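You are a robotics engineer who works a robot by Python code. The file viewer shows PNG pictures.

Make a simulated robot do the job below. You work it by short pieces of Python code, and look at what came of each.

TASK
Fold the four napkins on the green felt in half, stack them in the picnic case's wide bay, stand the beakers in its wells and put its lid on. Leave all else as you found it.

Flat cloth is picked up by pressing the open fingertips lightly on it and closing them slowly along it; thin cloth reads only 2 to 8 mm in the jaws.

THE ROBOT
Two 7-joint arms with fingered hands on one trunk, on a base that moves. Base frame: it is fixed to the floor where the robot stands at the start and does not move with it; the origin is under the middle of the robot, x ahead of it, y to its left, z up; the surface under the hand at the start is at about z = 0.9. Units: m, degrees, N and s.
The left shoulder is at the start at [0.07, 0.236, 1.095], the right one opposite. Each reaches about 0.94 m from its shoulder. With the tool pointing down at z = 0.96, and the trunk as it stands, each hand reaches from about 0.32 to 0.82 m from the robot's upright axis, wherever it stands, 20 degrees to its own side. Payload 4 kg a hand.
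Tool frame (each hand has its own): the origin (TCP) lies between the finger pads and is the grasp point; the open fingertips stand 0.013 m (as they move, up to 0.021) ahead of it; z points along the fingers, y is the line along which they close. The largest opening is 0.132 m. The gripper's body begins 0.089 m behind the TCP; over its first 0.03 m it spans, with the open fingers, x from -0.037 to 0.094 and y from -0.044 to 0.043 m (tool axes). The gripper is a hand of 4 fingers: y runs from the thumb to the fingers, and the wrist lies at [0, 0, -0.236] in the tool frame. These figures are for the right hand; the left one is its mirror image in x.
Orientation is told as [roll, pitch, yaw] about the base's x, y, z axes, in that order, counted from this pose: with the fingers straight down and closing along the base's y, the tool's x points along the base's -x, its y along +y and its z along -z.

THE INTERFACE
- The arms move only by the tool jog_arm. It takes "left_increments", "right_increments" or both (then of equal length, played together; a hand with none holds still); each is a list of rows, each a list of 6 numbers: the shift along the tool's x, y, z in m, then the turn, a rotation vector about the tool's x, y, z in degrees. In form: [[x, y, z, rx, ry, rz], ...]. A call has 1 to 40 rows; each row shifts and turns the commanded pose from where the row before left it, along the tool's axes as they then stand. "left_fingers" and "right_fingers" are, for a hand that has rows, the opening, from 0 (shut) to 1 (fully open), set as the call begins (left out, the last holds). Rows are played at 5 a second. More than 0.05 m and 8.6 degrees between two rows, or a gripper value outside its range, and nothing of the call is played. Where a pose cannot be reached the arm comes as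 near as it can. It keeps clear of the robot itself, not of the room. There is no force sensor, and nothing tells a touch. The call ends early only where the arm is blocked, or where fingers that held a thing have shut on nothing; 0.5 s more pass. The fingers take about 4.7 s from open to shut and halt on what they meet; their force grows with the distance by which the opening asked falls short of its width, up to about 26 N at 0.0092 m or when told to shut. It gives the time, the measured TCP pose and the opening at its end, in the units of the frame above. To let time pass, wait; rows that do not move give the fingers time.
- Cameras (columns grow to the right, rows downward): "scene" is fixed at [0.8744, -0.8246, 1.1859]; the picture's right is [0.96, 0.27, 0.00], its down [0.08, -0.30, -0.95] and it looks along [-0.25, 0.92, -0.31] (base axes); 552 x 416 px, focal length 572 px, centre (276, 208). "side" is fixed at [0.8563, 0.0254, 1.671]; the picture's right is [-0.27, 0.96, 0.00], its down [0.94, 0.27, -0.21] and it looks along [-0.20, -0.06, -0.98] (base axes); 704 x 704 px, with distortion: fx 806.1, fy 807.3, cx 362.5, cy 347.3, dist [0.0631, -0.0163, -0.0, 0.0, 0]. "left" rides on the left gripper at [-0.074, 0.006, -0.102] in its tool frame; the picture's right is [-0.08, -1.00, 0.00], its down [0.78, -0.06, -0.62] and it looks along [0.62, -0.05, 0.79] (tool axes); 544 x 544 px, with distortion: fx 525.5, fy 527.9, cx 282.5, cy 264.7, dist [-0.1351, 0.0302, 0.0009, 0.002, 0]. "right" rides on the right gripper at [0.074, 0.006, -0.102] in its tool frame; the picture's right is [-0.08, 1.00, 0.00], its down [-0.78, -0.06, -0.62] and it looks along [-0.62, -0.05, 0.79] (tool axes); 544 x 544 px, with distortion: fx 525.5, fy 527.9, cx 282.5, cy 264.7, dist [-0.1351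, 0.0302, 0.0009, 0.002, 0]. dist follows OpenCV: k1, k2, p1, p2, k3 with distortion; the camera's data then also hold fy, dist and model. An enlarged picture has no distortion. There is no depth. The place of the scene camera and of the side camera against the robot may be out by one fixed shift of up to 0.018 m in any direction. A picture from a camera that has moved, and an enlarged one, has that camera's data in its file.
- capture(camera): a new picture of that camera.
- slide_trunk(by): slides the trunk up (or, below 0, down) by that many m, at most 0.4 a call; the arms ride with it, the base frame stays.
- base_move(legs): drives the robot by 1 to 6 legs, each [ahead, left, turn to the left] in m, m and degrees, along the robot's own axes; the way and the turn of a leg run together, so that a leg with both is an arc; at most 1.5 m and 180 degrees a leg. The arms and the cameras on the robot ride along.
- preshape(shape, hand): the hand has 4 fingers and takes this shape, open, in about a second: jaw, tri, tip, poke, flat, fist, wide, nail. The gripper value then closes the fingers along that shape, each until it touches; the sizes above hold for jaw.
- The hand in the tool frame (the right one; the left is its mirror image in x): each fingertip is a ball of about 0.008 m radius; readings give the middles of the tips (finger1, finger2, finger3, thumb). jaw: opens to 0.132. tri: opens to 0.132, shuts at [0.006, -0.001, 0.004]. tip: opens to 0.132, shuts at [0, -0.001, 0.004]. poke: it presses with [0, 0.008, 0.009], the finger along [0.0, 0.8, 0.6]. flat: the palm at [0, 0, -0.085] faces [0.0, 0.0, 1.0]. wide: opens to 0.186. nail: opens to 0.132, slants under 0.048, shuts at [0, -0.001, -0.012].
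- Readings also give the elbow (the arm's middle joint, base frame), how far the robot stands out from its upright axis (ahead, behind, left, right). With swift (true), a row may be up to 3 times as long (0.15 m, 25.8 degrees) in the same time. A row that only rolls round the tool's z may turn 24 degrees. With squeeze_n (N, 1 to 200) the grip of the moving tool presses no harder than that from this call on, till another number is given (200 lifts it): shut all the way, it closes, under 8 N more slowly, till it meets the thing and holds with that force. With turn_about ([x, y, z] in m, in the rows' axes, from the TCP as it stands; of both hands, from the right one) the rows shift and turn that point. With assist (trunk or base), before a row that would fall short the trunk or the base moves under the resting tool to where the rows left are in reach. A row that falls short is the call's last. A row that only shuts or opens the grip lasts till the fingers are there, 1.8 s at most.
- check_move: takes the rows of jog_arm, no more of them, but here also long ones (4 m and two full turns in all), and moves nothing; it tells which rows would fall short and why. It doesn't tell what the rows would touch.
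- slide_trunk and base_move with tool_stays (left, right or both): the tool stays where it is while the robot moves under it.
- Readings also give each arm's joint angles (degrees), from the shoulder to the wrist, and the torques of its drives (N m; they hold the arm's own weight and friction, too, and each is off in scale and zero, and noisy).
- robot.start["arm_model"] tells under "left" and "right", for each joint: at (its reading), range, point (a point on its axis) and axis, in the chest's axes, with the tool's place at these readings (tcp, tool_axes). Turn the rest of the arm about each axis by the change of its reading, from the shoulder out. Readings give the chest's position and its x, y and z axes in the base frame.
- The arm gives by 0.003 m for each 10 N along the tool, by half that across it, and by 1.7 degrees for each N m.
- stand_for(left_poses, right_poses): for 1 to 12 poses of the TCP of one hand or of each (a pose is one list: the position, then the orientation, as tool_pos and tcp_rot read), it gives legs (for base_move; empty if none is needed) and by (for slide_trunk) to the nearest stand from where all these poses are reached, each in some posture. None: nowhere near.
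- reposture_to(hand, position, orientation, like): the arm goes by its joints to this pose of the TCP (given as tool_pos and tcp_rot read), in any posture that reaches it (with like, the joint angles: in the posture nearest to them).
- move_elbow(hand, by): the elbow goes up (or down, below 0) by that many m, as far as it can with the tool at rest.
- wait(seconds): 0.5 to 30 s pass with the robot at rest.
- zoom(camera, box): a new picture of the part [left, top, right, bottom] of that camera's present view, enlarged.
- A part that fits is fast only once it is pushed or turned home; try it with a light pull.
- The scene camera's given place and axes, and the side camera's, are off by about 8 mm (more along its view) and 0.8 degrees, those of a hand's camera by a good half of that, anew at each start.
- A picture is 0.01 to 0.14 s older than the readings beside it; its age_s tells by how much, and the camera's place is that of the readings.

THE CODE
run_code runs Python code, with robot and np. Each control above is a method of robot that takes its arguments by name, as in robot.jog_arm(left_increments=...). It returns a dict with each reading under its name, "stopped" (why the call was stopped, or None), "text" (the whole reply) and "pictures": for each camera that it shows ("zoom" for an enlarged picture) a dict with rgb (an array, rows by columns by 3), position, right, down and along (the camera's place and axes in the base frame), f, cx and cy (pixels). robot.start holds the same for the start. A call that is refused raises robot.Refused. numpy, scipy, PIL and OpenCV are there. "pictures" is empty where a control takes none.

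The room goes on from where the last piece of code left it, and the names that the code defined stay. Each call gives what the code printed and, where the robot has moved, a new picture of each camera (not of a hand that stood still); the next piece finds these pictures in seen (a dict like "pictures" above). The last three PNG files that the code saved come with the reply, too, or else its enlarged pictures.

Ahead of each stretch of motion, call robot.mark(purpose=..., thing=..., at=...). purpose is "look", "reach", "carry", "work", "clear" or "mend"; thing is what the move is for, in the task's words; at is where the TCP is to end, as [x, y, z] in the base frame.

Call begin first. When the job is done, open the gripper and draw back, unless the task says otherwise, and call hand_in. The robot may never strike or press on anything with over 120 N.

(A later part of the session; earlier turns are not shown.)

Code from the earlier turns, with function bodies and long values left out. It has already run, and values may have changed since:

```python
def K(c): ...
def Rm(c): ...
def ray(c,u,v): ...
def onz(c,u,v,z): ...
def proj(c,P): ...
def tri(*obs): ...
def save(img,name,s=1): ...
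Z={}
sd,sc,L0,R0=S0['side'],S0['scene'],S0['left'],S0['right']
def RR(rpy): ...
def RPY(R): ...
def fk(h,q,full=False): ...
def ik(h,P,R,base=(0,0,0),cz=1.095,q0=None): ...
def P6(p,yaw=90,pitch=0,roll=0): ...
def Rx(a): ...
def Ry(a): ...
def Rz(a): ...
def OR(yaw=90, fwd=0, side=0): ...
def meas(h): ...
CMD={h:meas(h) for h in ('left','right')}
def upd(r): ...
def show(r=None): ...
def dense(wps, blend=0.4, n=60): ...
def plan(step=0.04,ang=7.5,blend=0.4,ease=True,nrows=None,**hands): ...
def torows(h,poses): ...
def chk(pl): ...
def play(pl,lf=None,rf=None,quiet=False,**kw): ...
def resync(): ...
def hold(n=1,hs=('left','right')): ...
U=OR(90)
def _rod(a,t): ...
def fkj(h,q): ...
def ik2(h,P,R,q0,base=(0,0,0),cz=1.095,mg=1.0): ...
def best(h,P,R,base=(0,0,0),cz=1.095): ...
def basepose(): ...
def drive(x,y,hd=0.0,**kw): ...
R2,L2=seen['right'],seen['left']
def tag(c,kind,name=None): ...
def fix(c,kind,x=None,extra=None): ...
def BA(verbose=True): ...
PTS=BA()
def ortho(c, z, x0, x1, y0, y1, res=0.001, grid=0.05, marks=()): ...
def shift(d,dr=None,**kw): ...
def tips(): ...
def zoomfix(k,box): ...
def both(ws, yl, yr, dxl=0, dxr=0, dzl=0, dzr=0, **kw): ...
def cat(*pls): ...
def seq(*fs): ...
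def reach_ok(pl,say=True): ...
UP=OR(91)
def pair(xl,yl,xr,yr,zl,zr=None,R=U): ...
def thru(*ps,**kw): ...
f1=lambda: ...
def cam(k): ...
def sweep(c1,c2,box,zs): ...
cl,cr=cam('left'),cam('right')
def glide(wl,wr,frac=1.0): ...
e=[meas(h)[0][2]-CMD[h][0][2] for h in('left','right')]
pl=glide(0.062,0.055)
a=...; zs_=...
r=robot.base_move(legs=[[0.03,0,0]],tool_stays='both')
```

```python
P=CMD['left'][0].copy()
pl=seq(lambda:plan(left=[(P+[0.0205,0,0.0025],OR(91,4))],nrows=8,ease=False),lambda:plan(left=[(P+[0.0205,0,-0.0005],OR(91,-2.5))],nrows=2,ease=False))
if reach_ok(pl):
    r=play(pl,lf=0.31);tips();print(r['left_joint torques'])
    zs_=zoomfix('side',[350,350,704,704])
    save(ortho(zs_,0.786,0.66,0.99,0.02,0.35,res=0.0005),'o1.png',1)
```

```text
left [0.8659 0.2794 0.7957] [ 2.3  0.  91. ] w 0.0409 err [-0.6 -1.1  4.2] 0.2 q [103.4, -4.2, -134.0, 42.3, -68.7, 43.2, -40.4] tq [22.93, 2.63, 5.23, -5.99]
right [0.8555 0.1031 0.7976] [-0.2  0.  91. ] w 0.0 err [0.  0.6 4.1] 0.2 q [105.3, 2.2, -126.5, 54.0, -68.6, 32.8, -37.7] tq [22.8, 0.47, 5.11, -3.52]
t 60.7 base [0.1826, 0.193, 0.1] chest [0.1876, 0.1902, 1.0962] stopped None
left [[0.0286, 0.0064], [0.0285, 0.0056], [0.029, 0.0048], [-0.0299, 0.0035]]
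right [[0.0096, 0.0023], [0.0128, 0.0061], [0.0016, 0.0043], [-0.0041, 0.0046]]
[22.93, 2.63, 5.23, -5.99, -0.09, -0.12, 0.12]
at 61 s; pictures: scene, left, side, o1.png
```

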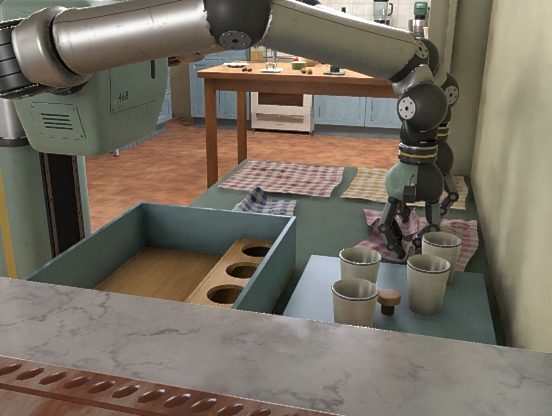

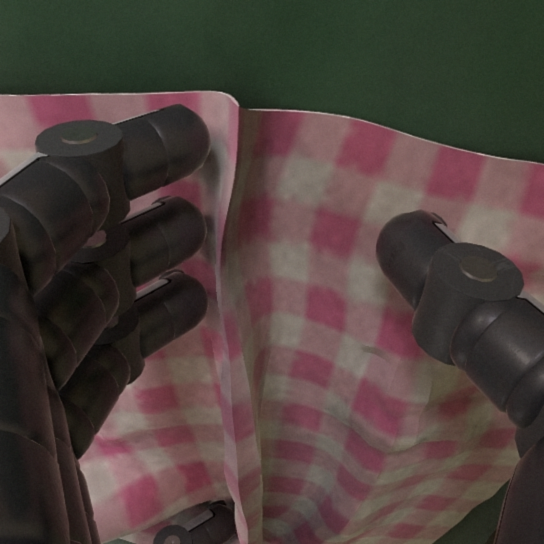

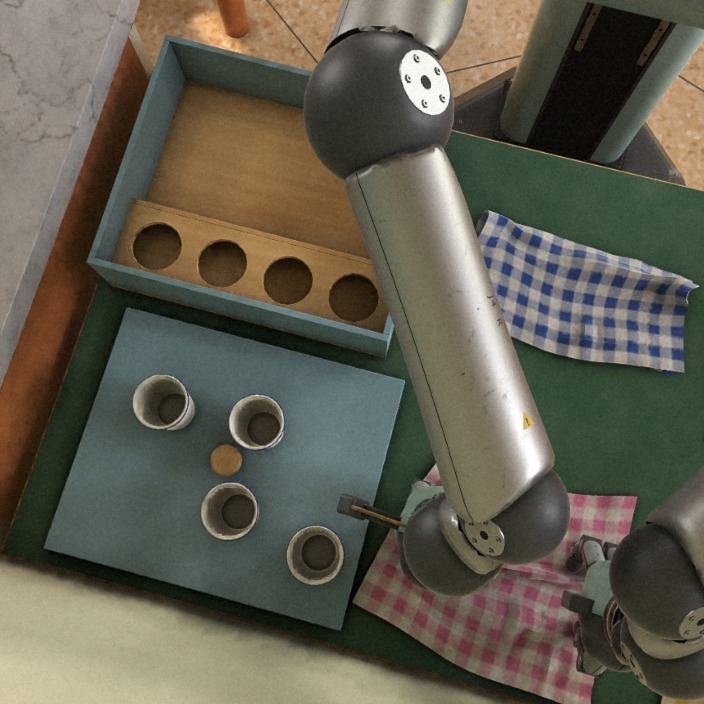

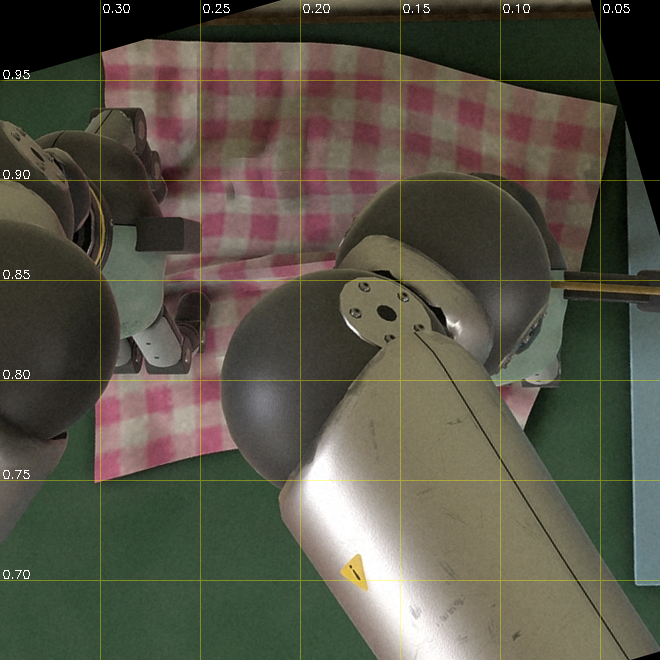

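```python
P=CMD['left'][0].copy()
robot.mark(purpose='work',thing='pink napkin',at=[0.846,0.28,0.793])
pl=seq(lambda:plan(left=[(P+[-0.0205,0,0.001],OR(91,-4.5))],nrows=8,ease=False),lambda:hold(1,('left',)))
if reach_ok(pl):
    r=play(pl,lf=0,squeeze_n=10);tips()
    zs_=zoomfix('side',[350,350,704,704])
    save(ortho(zs_,0.786,0.66,0.99,0.02,0.35,res=0.0005),'o1.png',1)
    a=robot.zoom(camera='scene', box=[330,180,490,290])['pictures']['zoom'];save(a['rgb'],'o2.png',1.5)
```

```text
left [0.8464 0.2787 0.7984] [ 4.2  0.  90.9] w 0.0 err [ 0.4 -1.8  5.9] 0.3 q [104.7, -1.7, -130.8, 47.9, -70.5, 41.1, -39.3] tq [19.79, 1.7, 4.92, -4.88]
right [0.8555 0.1029 0.7975] [-0.1  0.  91. ] w 0.0 err [0.  0.4 4. ] 0.1 q [105.3, 2.1, -126.6, 53.8, -68.6, 32.8, -37.7] tq [23.16, -0.25, 4.98, -3.8]
t 62.9 base [0.1827, 0.193, 0.1] chest [0.1875, 0.19, 1.0962] stopped None
left [[0.0009, 0.0045], [0.0066, 0.0068], [0.0013, 0.0045], [-0.0096, 0.0051]]
right [[0.0096, 0.0023], [0.0128, 0.0061], [0.0016, 0.0043], [-0.0041, 0.0046]]
at 63 s; pictures: scene, left, side, o1.png, o2.png
```

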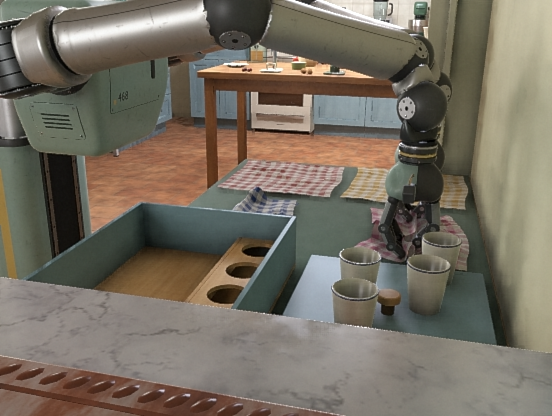

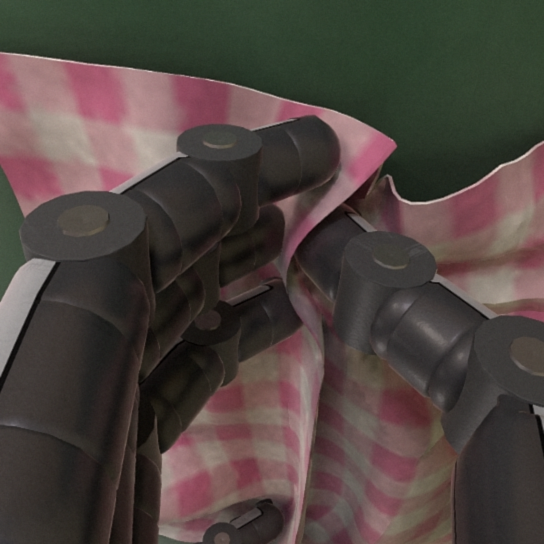

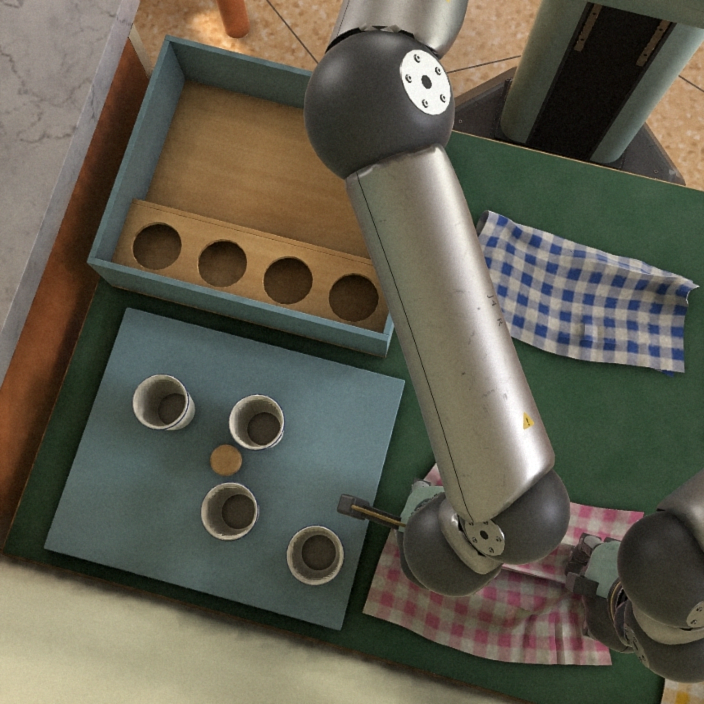

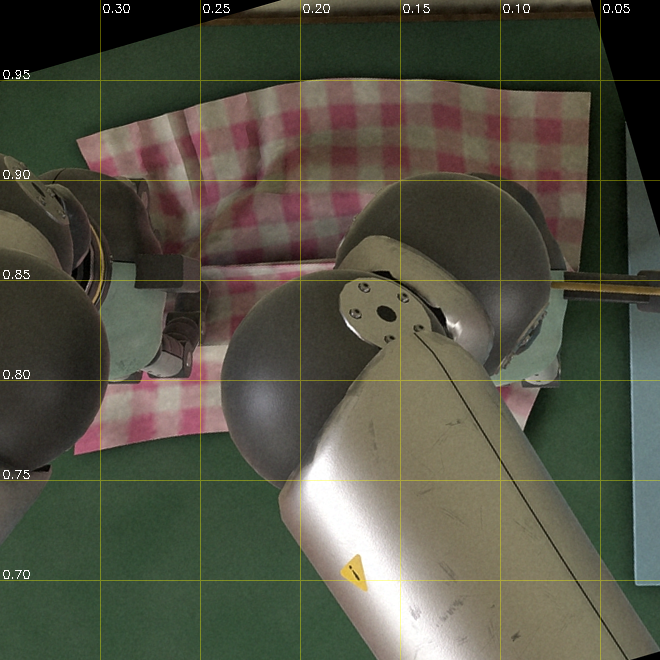

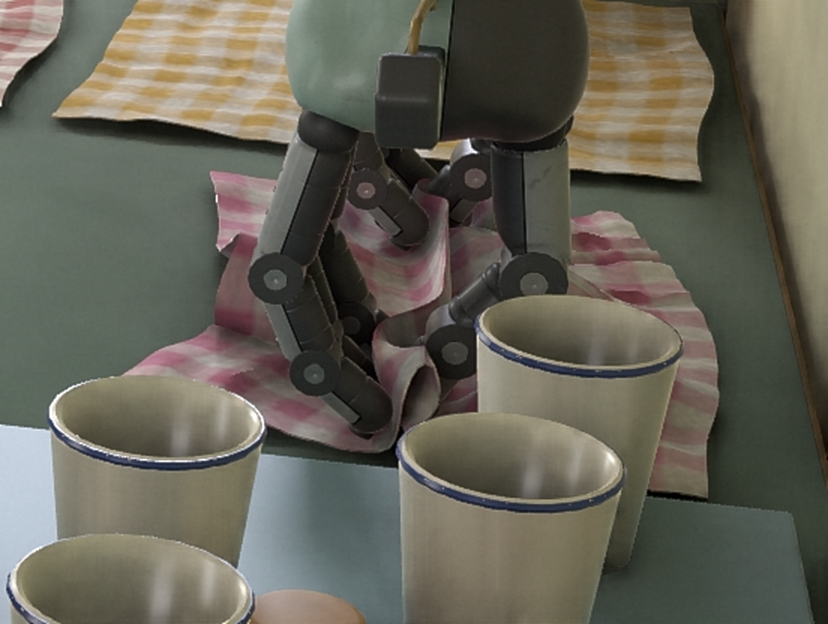

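```python
robot.mark(purpose='work',thing='pink napkin',at=[0.85,0.10,0.915])
pl=thru(pair(0.85,0.284,0.853,0.10,0.915,R=OR(90,12)),step=0.02)
if reach_ok(pl):
    r=play(pl);tips()
    a=robot.zoom(camera='scene', box=[320,120,500,270])['pictures']['zoom'];save(a['rgb'],'o2.png',1.3)
```

```text
left [0.848  0.2814 0.9191] [-12.2   0.   89.7] w 0.0 err [-2.  -2.6  4.1] 0.4 q [119.2, 12.1, -117.8, 74.7, -70.7, 22.1, -28.0] tq [20.64, 3.53, 6.65, -6.29]
right [0.8519 0.1005 0.9182] [-12.3  -0.2  90. ] w 0.0 err [-1.1  0.5  3.2] 0.4 q [118.5, 12.3, -117.1, 73.9, -71.3, 21.4, -28.3] tq [22.38, 2.18, 5.46, -4.5]
t 65.2 base [0.1826, 0.193, 0.1] chest [0.1874, 0.1901, 1.0961] stopped None
left [[-0.0031, 0.0028], [0.0093, 0.0067], [0.0012, 0.0042], [-0.0086, 0.0043]]
right [[0.0096, 0.0023], [0.0128, 0.0061], [0.0016, 0.0043], [-0.0041, 0.0046]]
at 66 s; pictures: scene, right, left, side, o2.png
```

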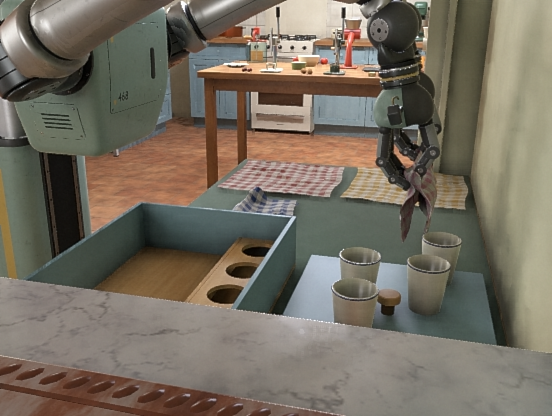

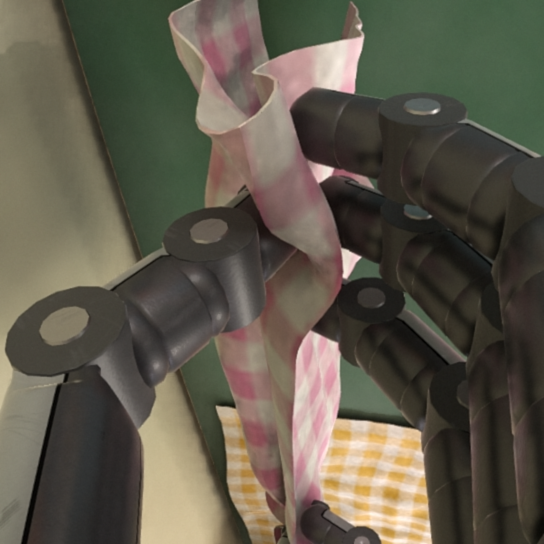

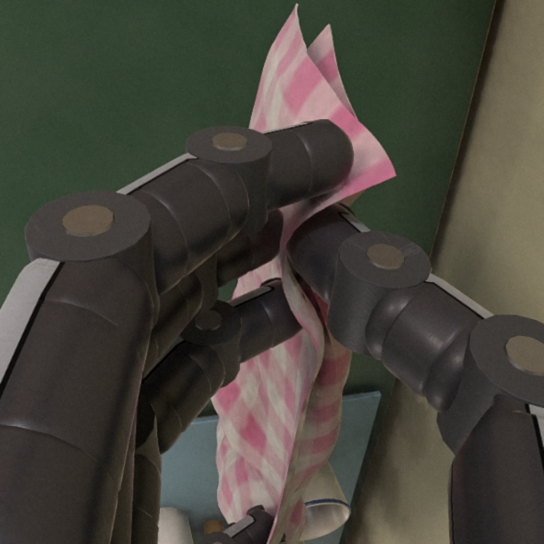

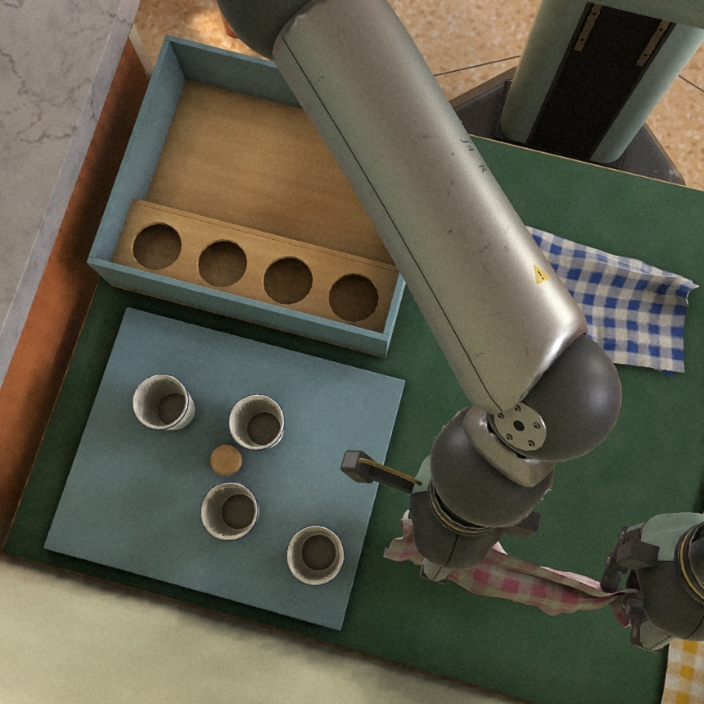

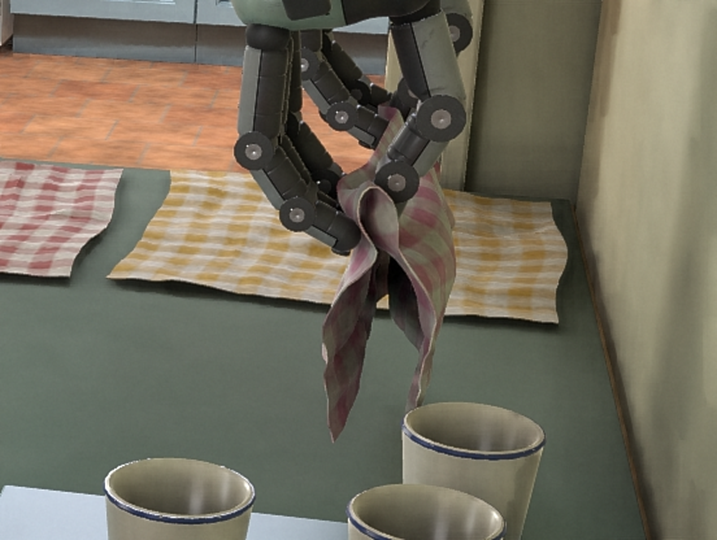

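```python
BIAS={'left':np.array([-0.0007,-0.0004,0.001]),'right':np.array([-0.0002,-0.0003,0.0006])}
def resync():
    for h in CMD:
        P,R=meas(h);CMD[h]=(P-BIAS[h],R)
resync()
yl,yr=0.283,0.10
robot.mark(purpose='work',thing='pink napkin',at=[0.735,yr,0.807])
pl=both([(0.845,0.885,OR(90,18)),(0.785,0.833,OR(90,31)),(0.735,0.807,OR(90,36))],yl,yr,step=0.016)
if reach_ok(pl):
    r=play(pl);tips()
    zs_=zoomfix('side',[350,320,704,674])
    save(ortho(zs_,0.788,0.62,0.95,0.02,0.35,res=0.0005),'o1.png',1)
    a=robot.zoom(camera='scene', box=[270,160,450,290])['pictures']['zoom'];save(a['rgb'],'o2.png',1.5)
```

```text
left [0.7344 0.2822 0.8086] [-35.8   0.4  90.1] w 0.0 err [-0.6 -0.8  1.6] 0.5 q [113.2, 20.9, -120.9, 122.4, -64.7, -28.7, 8.4] tq [15.41, 2.81, 6.67, -3.13]
right [0.7352 0.1001 0.809 ] [-36.   0.  90.] w 0.0 err [0.2 0.1 2. ] 0.0 q [112.9, 20.8, -120.4, 122.4, -65.8, -29.0, 8.8] tq [18.52, 0.49, 5.28, -1.36]
t 68.7 base [0.1826, 0.193, 0.1] chest [0.1866, 0.1899, 1.0968] stopped None
left [[-0.0031, 0.0028], [0.0093, 0.0067], [0.0012, 0.0042], [-0.0071, 0.0035]]
right [[0.0096, 0.0023], [0.0128, 0.0061], [0.0016, 0.0043], [-0.0039, 0.0023]]
at 69 s; pictures: scene, right, left, side, o1.png, o2.png
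```

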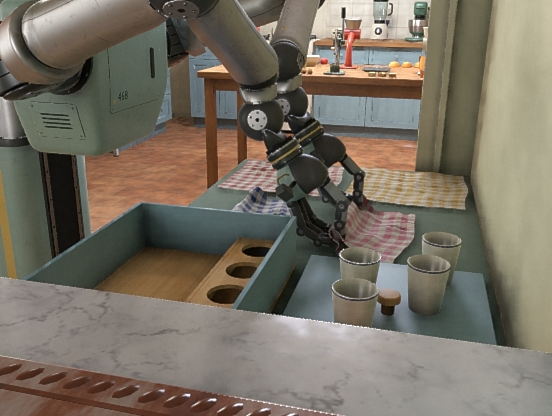

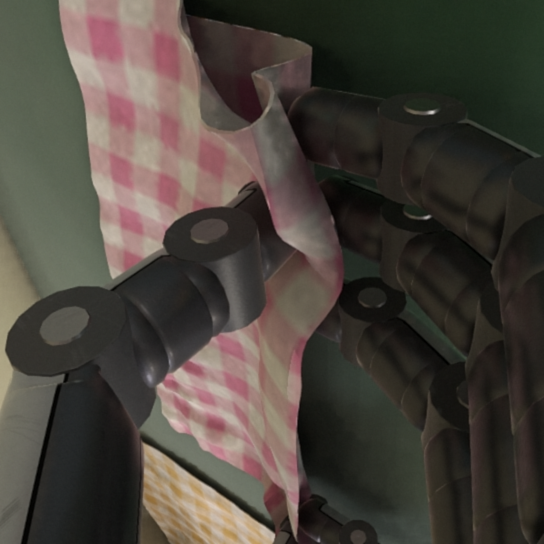

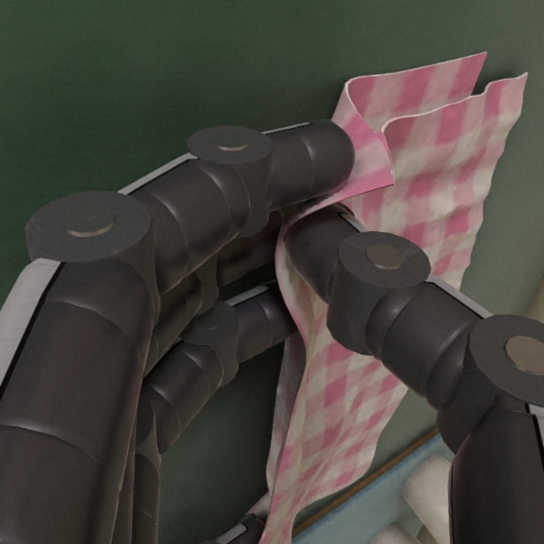

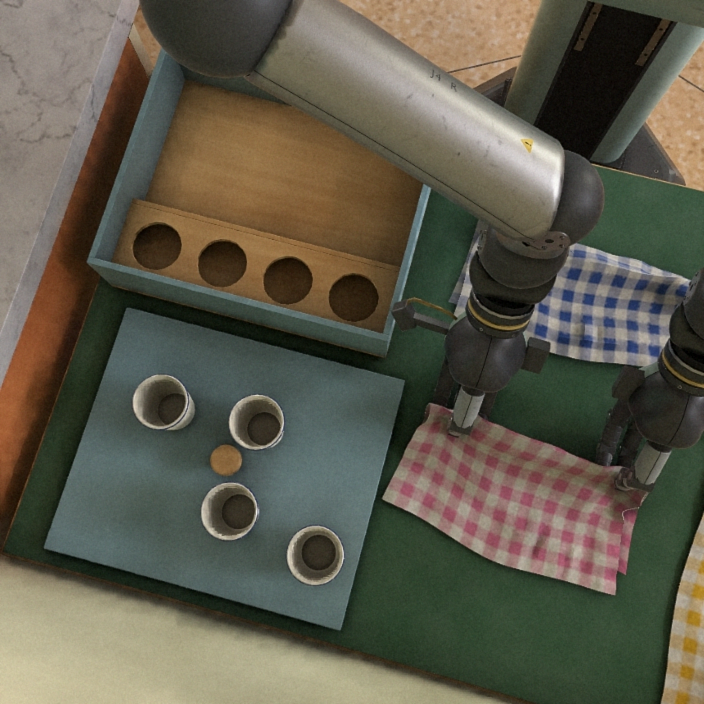

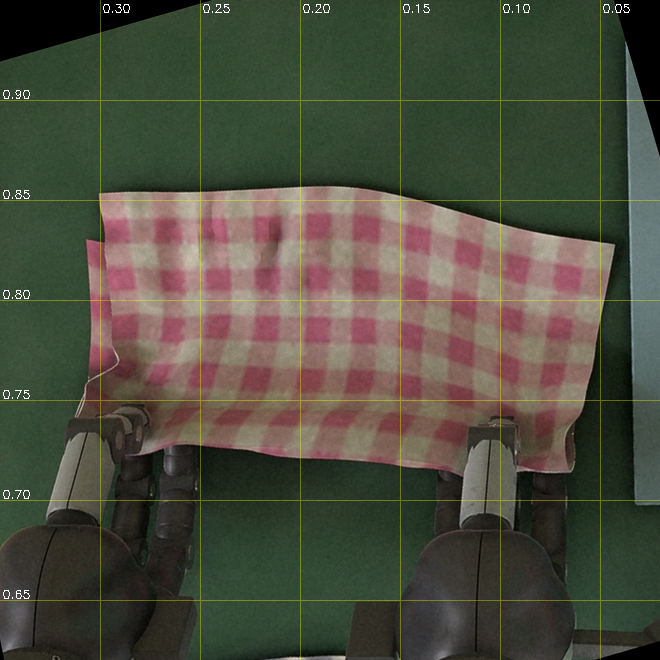

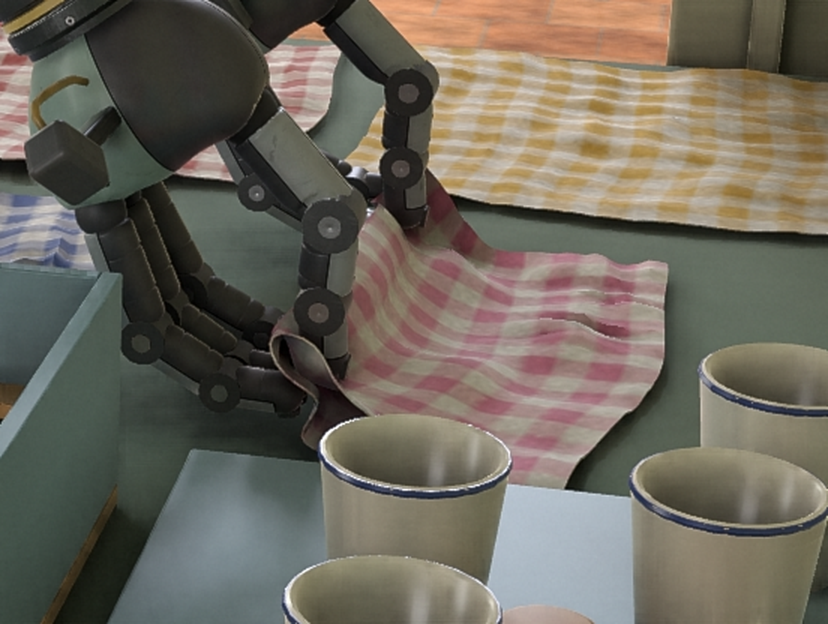

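```python
robot.mark(purpose='clear',thing='pink napkin',at=[0.67,yr,0.88])
pl=seq(lambda:both([(0.718,0.813,OR(90,27))],yl,yr,nrows=7,ease=False),lambda:both([(0.685,0.815,OR(90,14)),(0.665,0.88,U)],yl,yr,step=0.018))
if reach_ok(pl):
    r=play(pl,lf=0.47,rf=0.47);tips()
    zs_=zoomfix('side',[350,320,704,674])
    save(ortho(zs_,0.788,0.62,0.95,0.02,0.35,res=0.0005),'o1.png',1)
    a=robot.zoom(camera='scene', box=[270,160,450,290])['pictures']['zoom'];save(a['rgb'],'o2.png',1.5)
```

```text
left [0.6642 0.2831 0.8806] [ 0.   0.3 90.2] w 0.0627 err [-0.8  0.1  0.6] 0.4 q [122.3, 23.5, -113.5, 110.5, -70.2, 24.0, -4.8] tq [16.25, 1.25, 9.25, -4.36]
right [0.6661 0.0982 0.8804] [ 0.   0.  90.1] w 0.0627 err [ 1.1 -1.8  0.4] 0.1 q [123.2, 23.0, -114.9, 110.2, -69.2, 24.5, -4.9] tq [17.53, -1.26, 7.91, -3.4]
t 72.6 base [0.1826, 0.193, 0.1] chest [0.1866, 0.1899, 1.0969] stopped None
left [[0.0396, 0.0049], [0.0406, 0.0044], [0.039, 0.0056], [-0.0412, 0.0038]]
right [[0.0398, 0.0056], [0.0399, 0.0054], [0.0396, 0.0052], [-0.0408, 0.0041]]
at 73 s; pictures: scene, right, left, side, o1.png, o2.png
```

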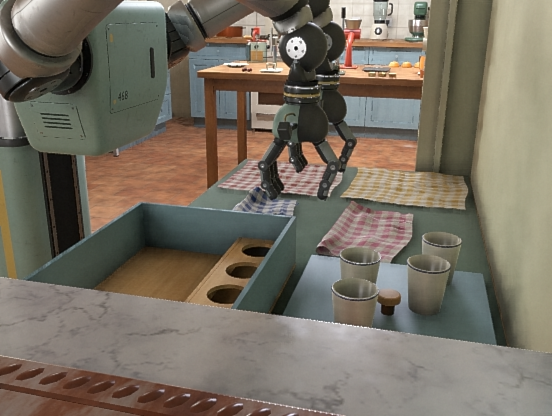

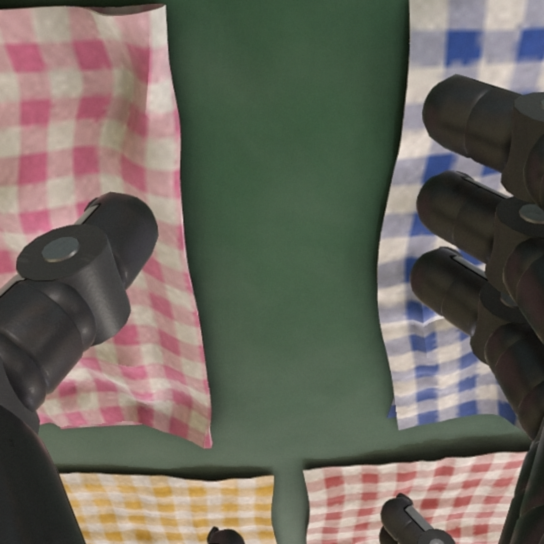

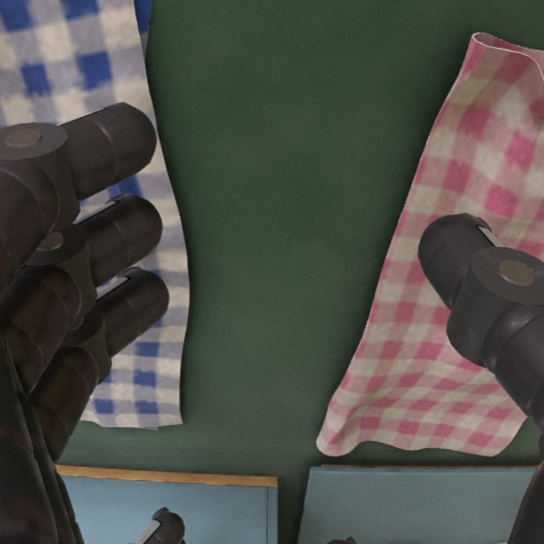

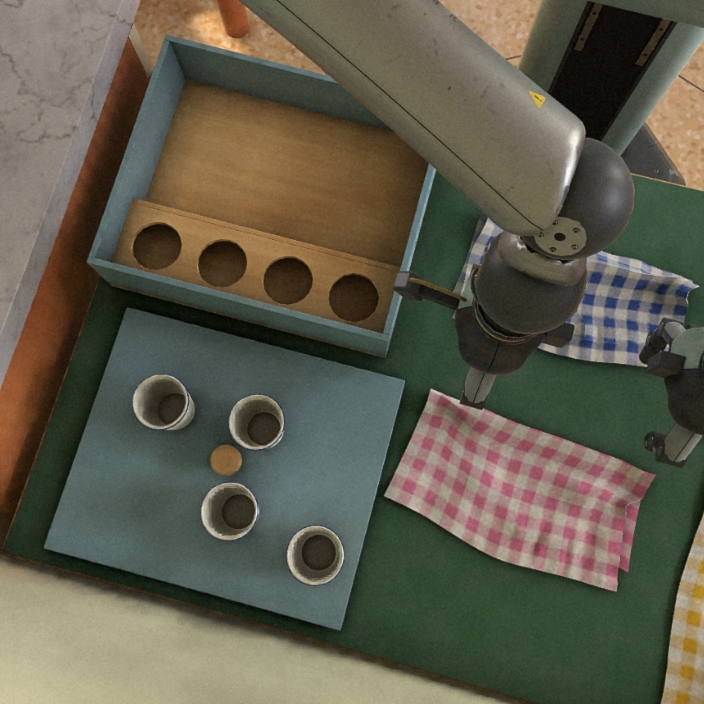

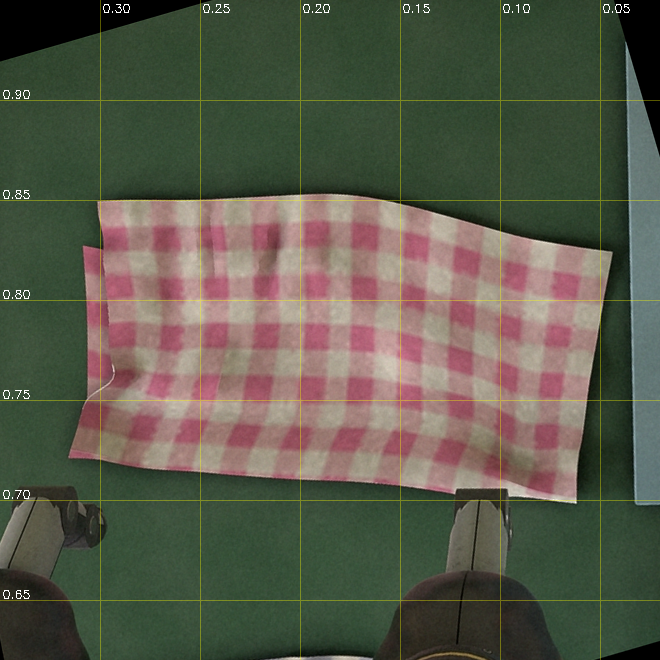

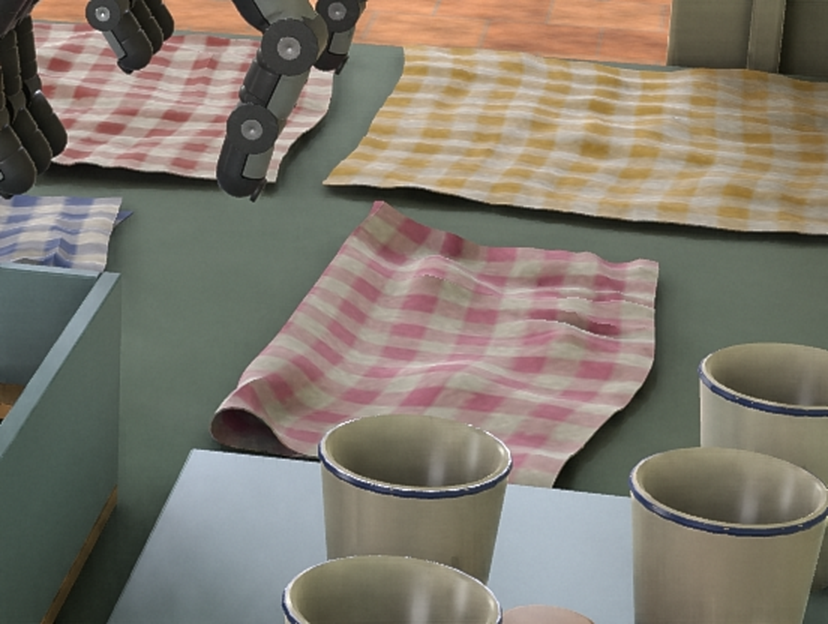

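```python
a=zoomfix('scene',[390,60,500,200]);save(a['rgb'],'o1.png',1.5)
print(a['rgb'].shape)
c2=fix(R2,'right');save(c2['rgb'][420:544,230:470],'o2.png',4)
for u in (422,433,441,448,478):
    o,r_=ray(fix(sc,'scene'),u,110);print(u,[(round(y,2),round(float((o+r_*(y-o[1])/r_[1])[0]),3)) for y in(0.64,0.7,0.8,0.9)])
for p in ((373,530),(355,535),(335,540),(318,538)):
    o,r_=ray(c2,*p);print(p,[(round(y,2),round(float((o+r_*(y-o[1])/r_[1])[0]),3)) for y in(0.64,0.7,0.8,0.9)])
print([onz(fix(L2,'left'),*p,0) for p in [(119,362),(163,366)]])
```

```text
(416, 552, 3)
422 [(0.64, 0.84), (0.7, 0.839), (0.8, 0.837), (0.9, 0.835)]
433 [(0.64, 0.866), (0.7, 0.866), (0.8, 0.866), (0.9, 0.866)]
441 [(0.64, 0.885), (0.7, 0.886), (0.8, 0.887), (0.9, 0.888)]
448 [(0.64, 0.902), (0.7, 0.903), (0.8, 0.905), (0.9, 0.907)]
478 [(0.64, 0.97), (0.7, 0.975), (0.8, 0.982), (0.9, 0.989)]
(373, 530) [(0.64, 0.76), (0.7, 0.787), (0.8, 0.833), (0.9, 0.878)]
(355, 535) [(0.64, 0.786), (0.7, 0.816), (0.8, 0.865), (0.9, 0.915)]
(335, 540) [(0.64, 0.815), (0.7, 0.848), (0.8, 0.903), (0.9, 0.958)]
(318, 538) [(0.64, 0.841), (0.7, 0.876), (0.8, 0.935), (0.9, 0.994)]
[array([-0.5878,  0.7808,  0.    ]), array([-0.5932,  0.6324,  0.    ])]
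at 73 s; pictures: o1.png, o2.png
```

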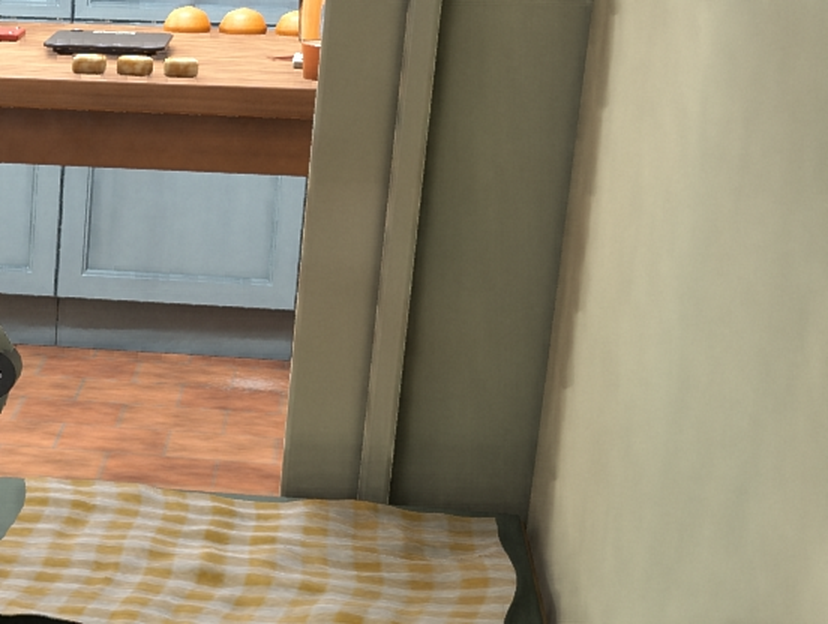

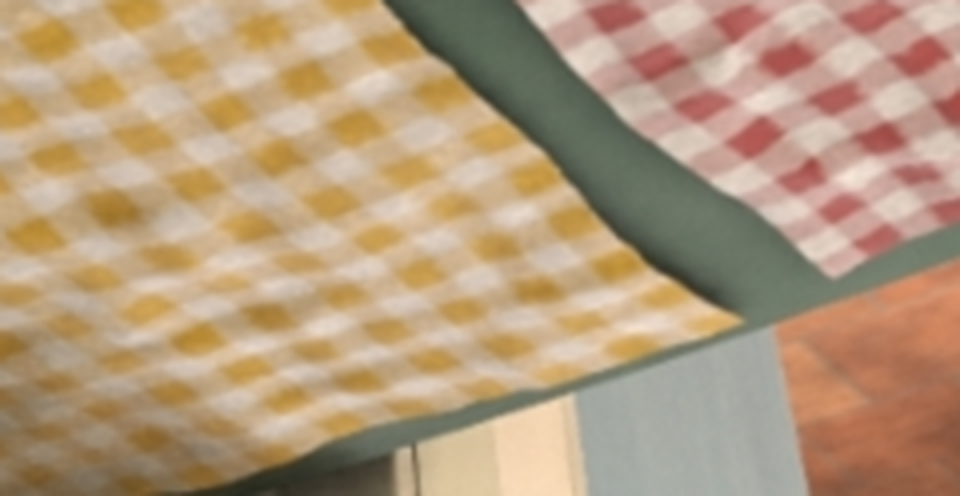

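```python
B=(0.10,0.47,0)
for nm,x,z,fw in [('red pinch',0.535,0.795,-1.3),('red lift',0.63,0.92,8),('red lay',0.52,0.807,30),('red lay',0.52,0.807,24),('red back',0.47,0.815,10),('yel touch',0.828,0.805,15),('yel up',0.77,0.795,-1.3),('yel end',0.80,0.795,-1.3),('yel lift',0.83,0.92,20)]:
    print(nm,[round(best(h,[x,y,z],OR(90,fw),base=B)[1]*1000,1) for h,y in(('left',0.585),('right',0.405))])
robot.mark(purpose='reach',thing='red napkin',at=[0.58,0.375,0.88])
r=drive(*B)
```

```text
red pinch [np.float64(0.0), np.float64(0.0)]
red lift [np.float64(0.0), np.float64(0.0)]
red lay [np.float64(7.3), np.float64(0.0)]
red lay [np.float64(0.0), np.float64(0.0)]
red back [np.float64(0.0), np.float64(0.0)]
yel touch [np.float64(0.0), np.float64(0.0)]
yel up [np.float64(0.0), np.float64(0.0)]
yel end [np.float64(0.0), np.float64(0.0)]
yel lift [np.float64(0.0), np.float64(0.0)]
left [0.5817 0.5582 0.8807] [ 0.1  0.1 90.1] w 0.0627 err [-0.7 -0.4  1. ] 0.0 q [122.3, 23.3, -113.6, 110.2, -70.4, 24.2, -5.0] tq [16.47, 1.51, 9.5, -4.6]
right [0.5828 0.3729 0.881 ] [ 0.   0.1 90.1] w 0.0627 err [-0.2 -0.3  0.6] 0.0 q [123.3, 23.1, -114.8, 110.3, -69.3, 24.5, -4.9] tq [18.05, -1.17, 7.68, -3.55]
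t 75.0 base [0.0984, 0.4667, -0.1] chest [0.1037, 0.4654, 1.0968] stopped None
at 75 s; pictures: scene, right, left, side
```

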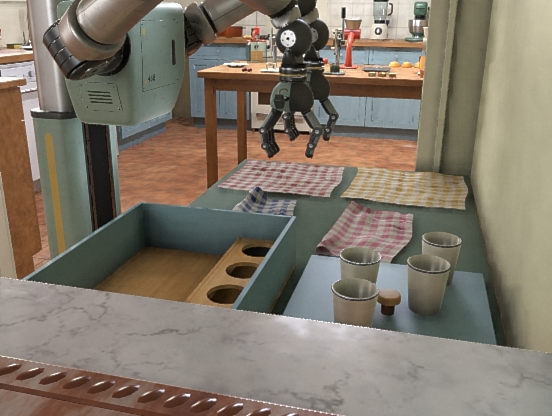

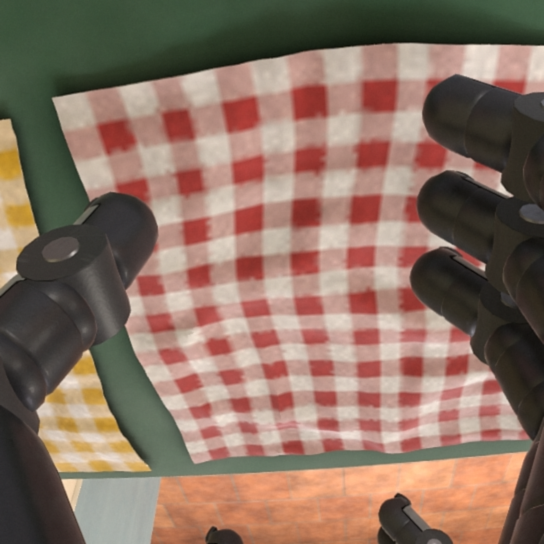

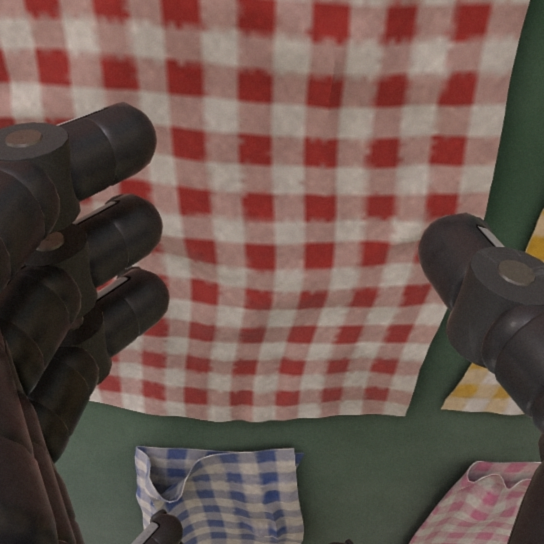

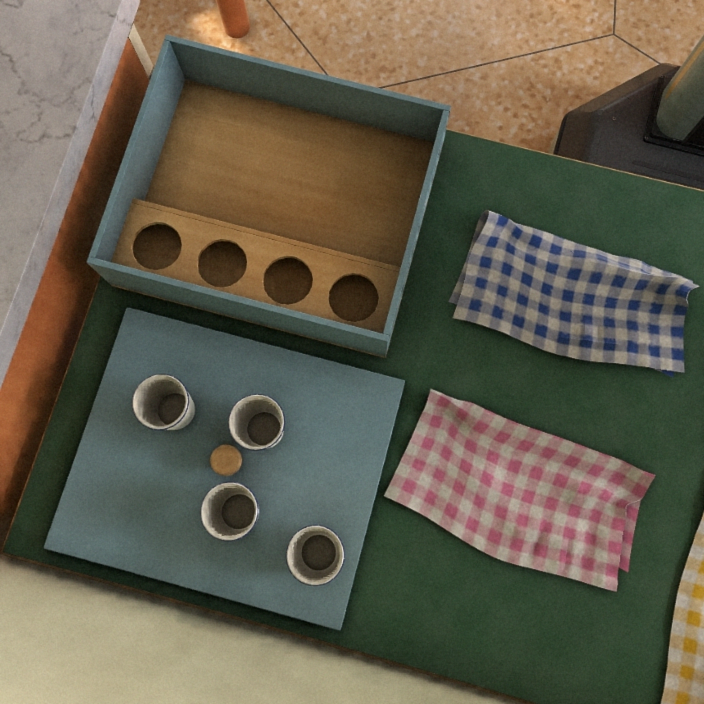

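```python
cl,cr=cam('left'),cam('right')
box=(0.38,0.72,0.33,0.66)
save(np.hstack([ortho(c,0.786,*box) for c in (cl,cr)]),'o1.png',2)
save(np.hstack([ortho(c,0.786,*box) for c in (fix(L2,'left'),fix(Z['r1c'],'right'))]),'o2.png',2)
print('far -y',onz(cr,53,98,0.786),onz(cl,405,416,0.786),PTS['r_fm'],'far +y',onz(cr,194,463,0.786),PTS['r_fp'])
print('yel',onz(cr,10,119,0.786),onz(cl,441,409,0.786),PTS['y_nm'],onz(cr,151,469,0.786),PTS['y_np'])
```

```text
far -y [0.6724 0.3651 0.786 ] [0.6719 0.3677 0.786 ] [0.6677 0.3652 0.7881] far +y [0.6636 0.6262 0.786 ] [0.6588 0.6214 0.7885]
yel [0.6937 0.3715 0.786 ] [0.6927 0.3759 0.786 ] [0.6894 0.3722 0.787 ] [0.6965 0.633  0.786 ] [0.6931 0.6333 0.7869]
at 75 s; pictures: o1.png, o2.png
```

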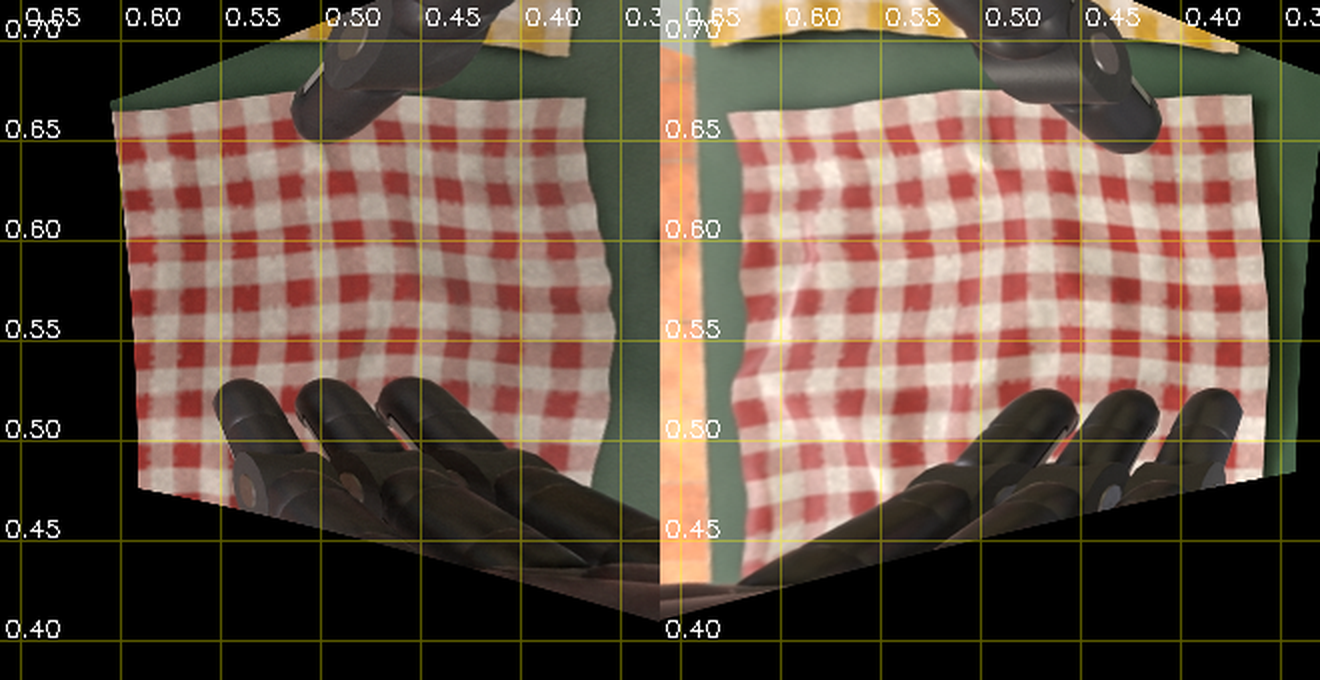

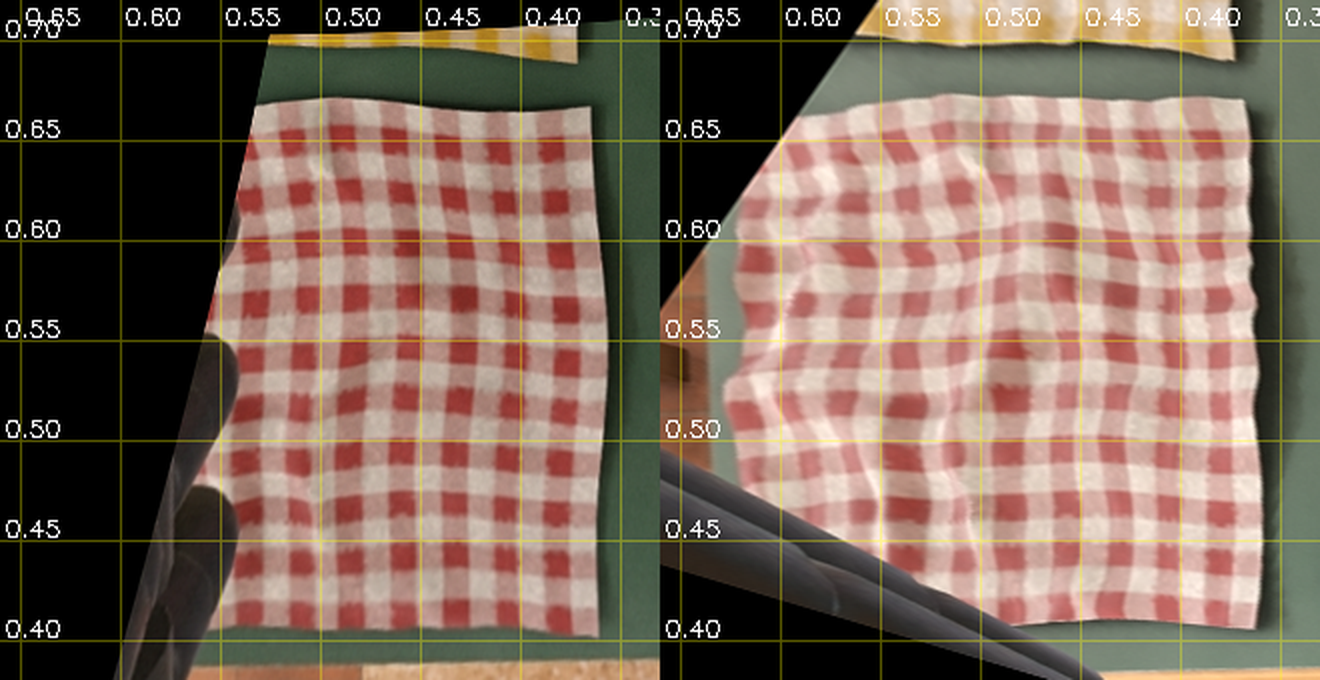

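```python
UR=OR(91.5,-1.4)
robot.mark(purpose='reach',thing='red napkin',at=[0.541,0.40,0.792])
pl=seq(lambda:thru(pair(0.536,0.576,0.541,0.40,0.815,R=UR),step=0.025),lambda:thru(pair(0.536,0.576,0.541,0.40,0.792,0.7915,R=UR),step=0.012,ease=False))
r=play(pl);tips()
print(r['left_joint torques'],r['right_joint torques'])
```

```text
left [0.5353 0.5751 0.7963] [ 0.7 -0.1 91.8] w 0.0624 err [-0.7 -0.9  4.3] 0.8 q [114.5, 26.4, -117.3, 119.9, -65.8, 11.9, 2.3] tq [11.65, 0.56, 7.31, -2.43]
right [0.5411 0.3996 0.7948] [ 0.7  0.1 91.3] w 0.0627 err [ 0.1 -0.4  3.3] 0.7 q [113.4, 19.3, -115.8, 115.3, -64.9, 13.2, 2.5] tq [14.92, -1.33, 5.75, -0.66]
t 76.8 base [0.0983, 0.4667, -0.1] chest [0.1019, 0.4652, 1.0963] stopped None
left [[0.0396, 0.0049], [0.0393, 0.0052], [0.039, 0.0056], [-0.041, 0.0024]]
right [[0.0397, 0.0053], [0.0399, 0.0054], [0.0396, 0.0052], [-0.0408, 0.0031]]
[11.65, 0.56, 7.31, -2.43, 0.35, 0.35, -0.03] [14.92, -1.33, 5.75, -0.66, 0.22, 0.36, 0.11]
at 77 s; pictures: scene, right, left, side
```

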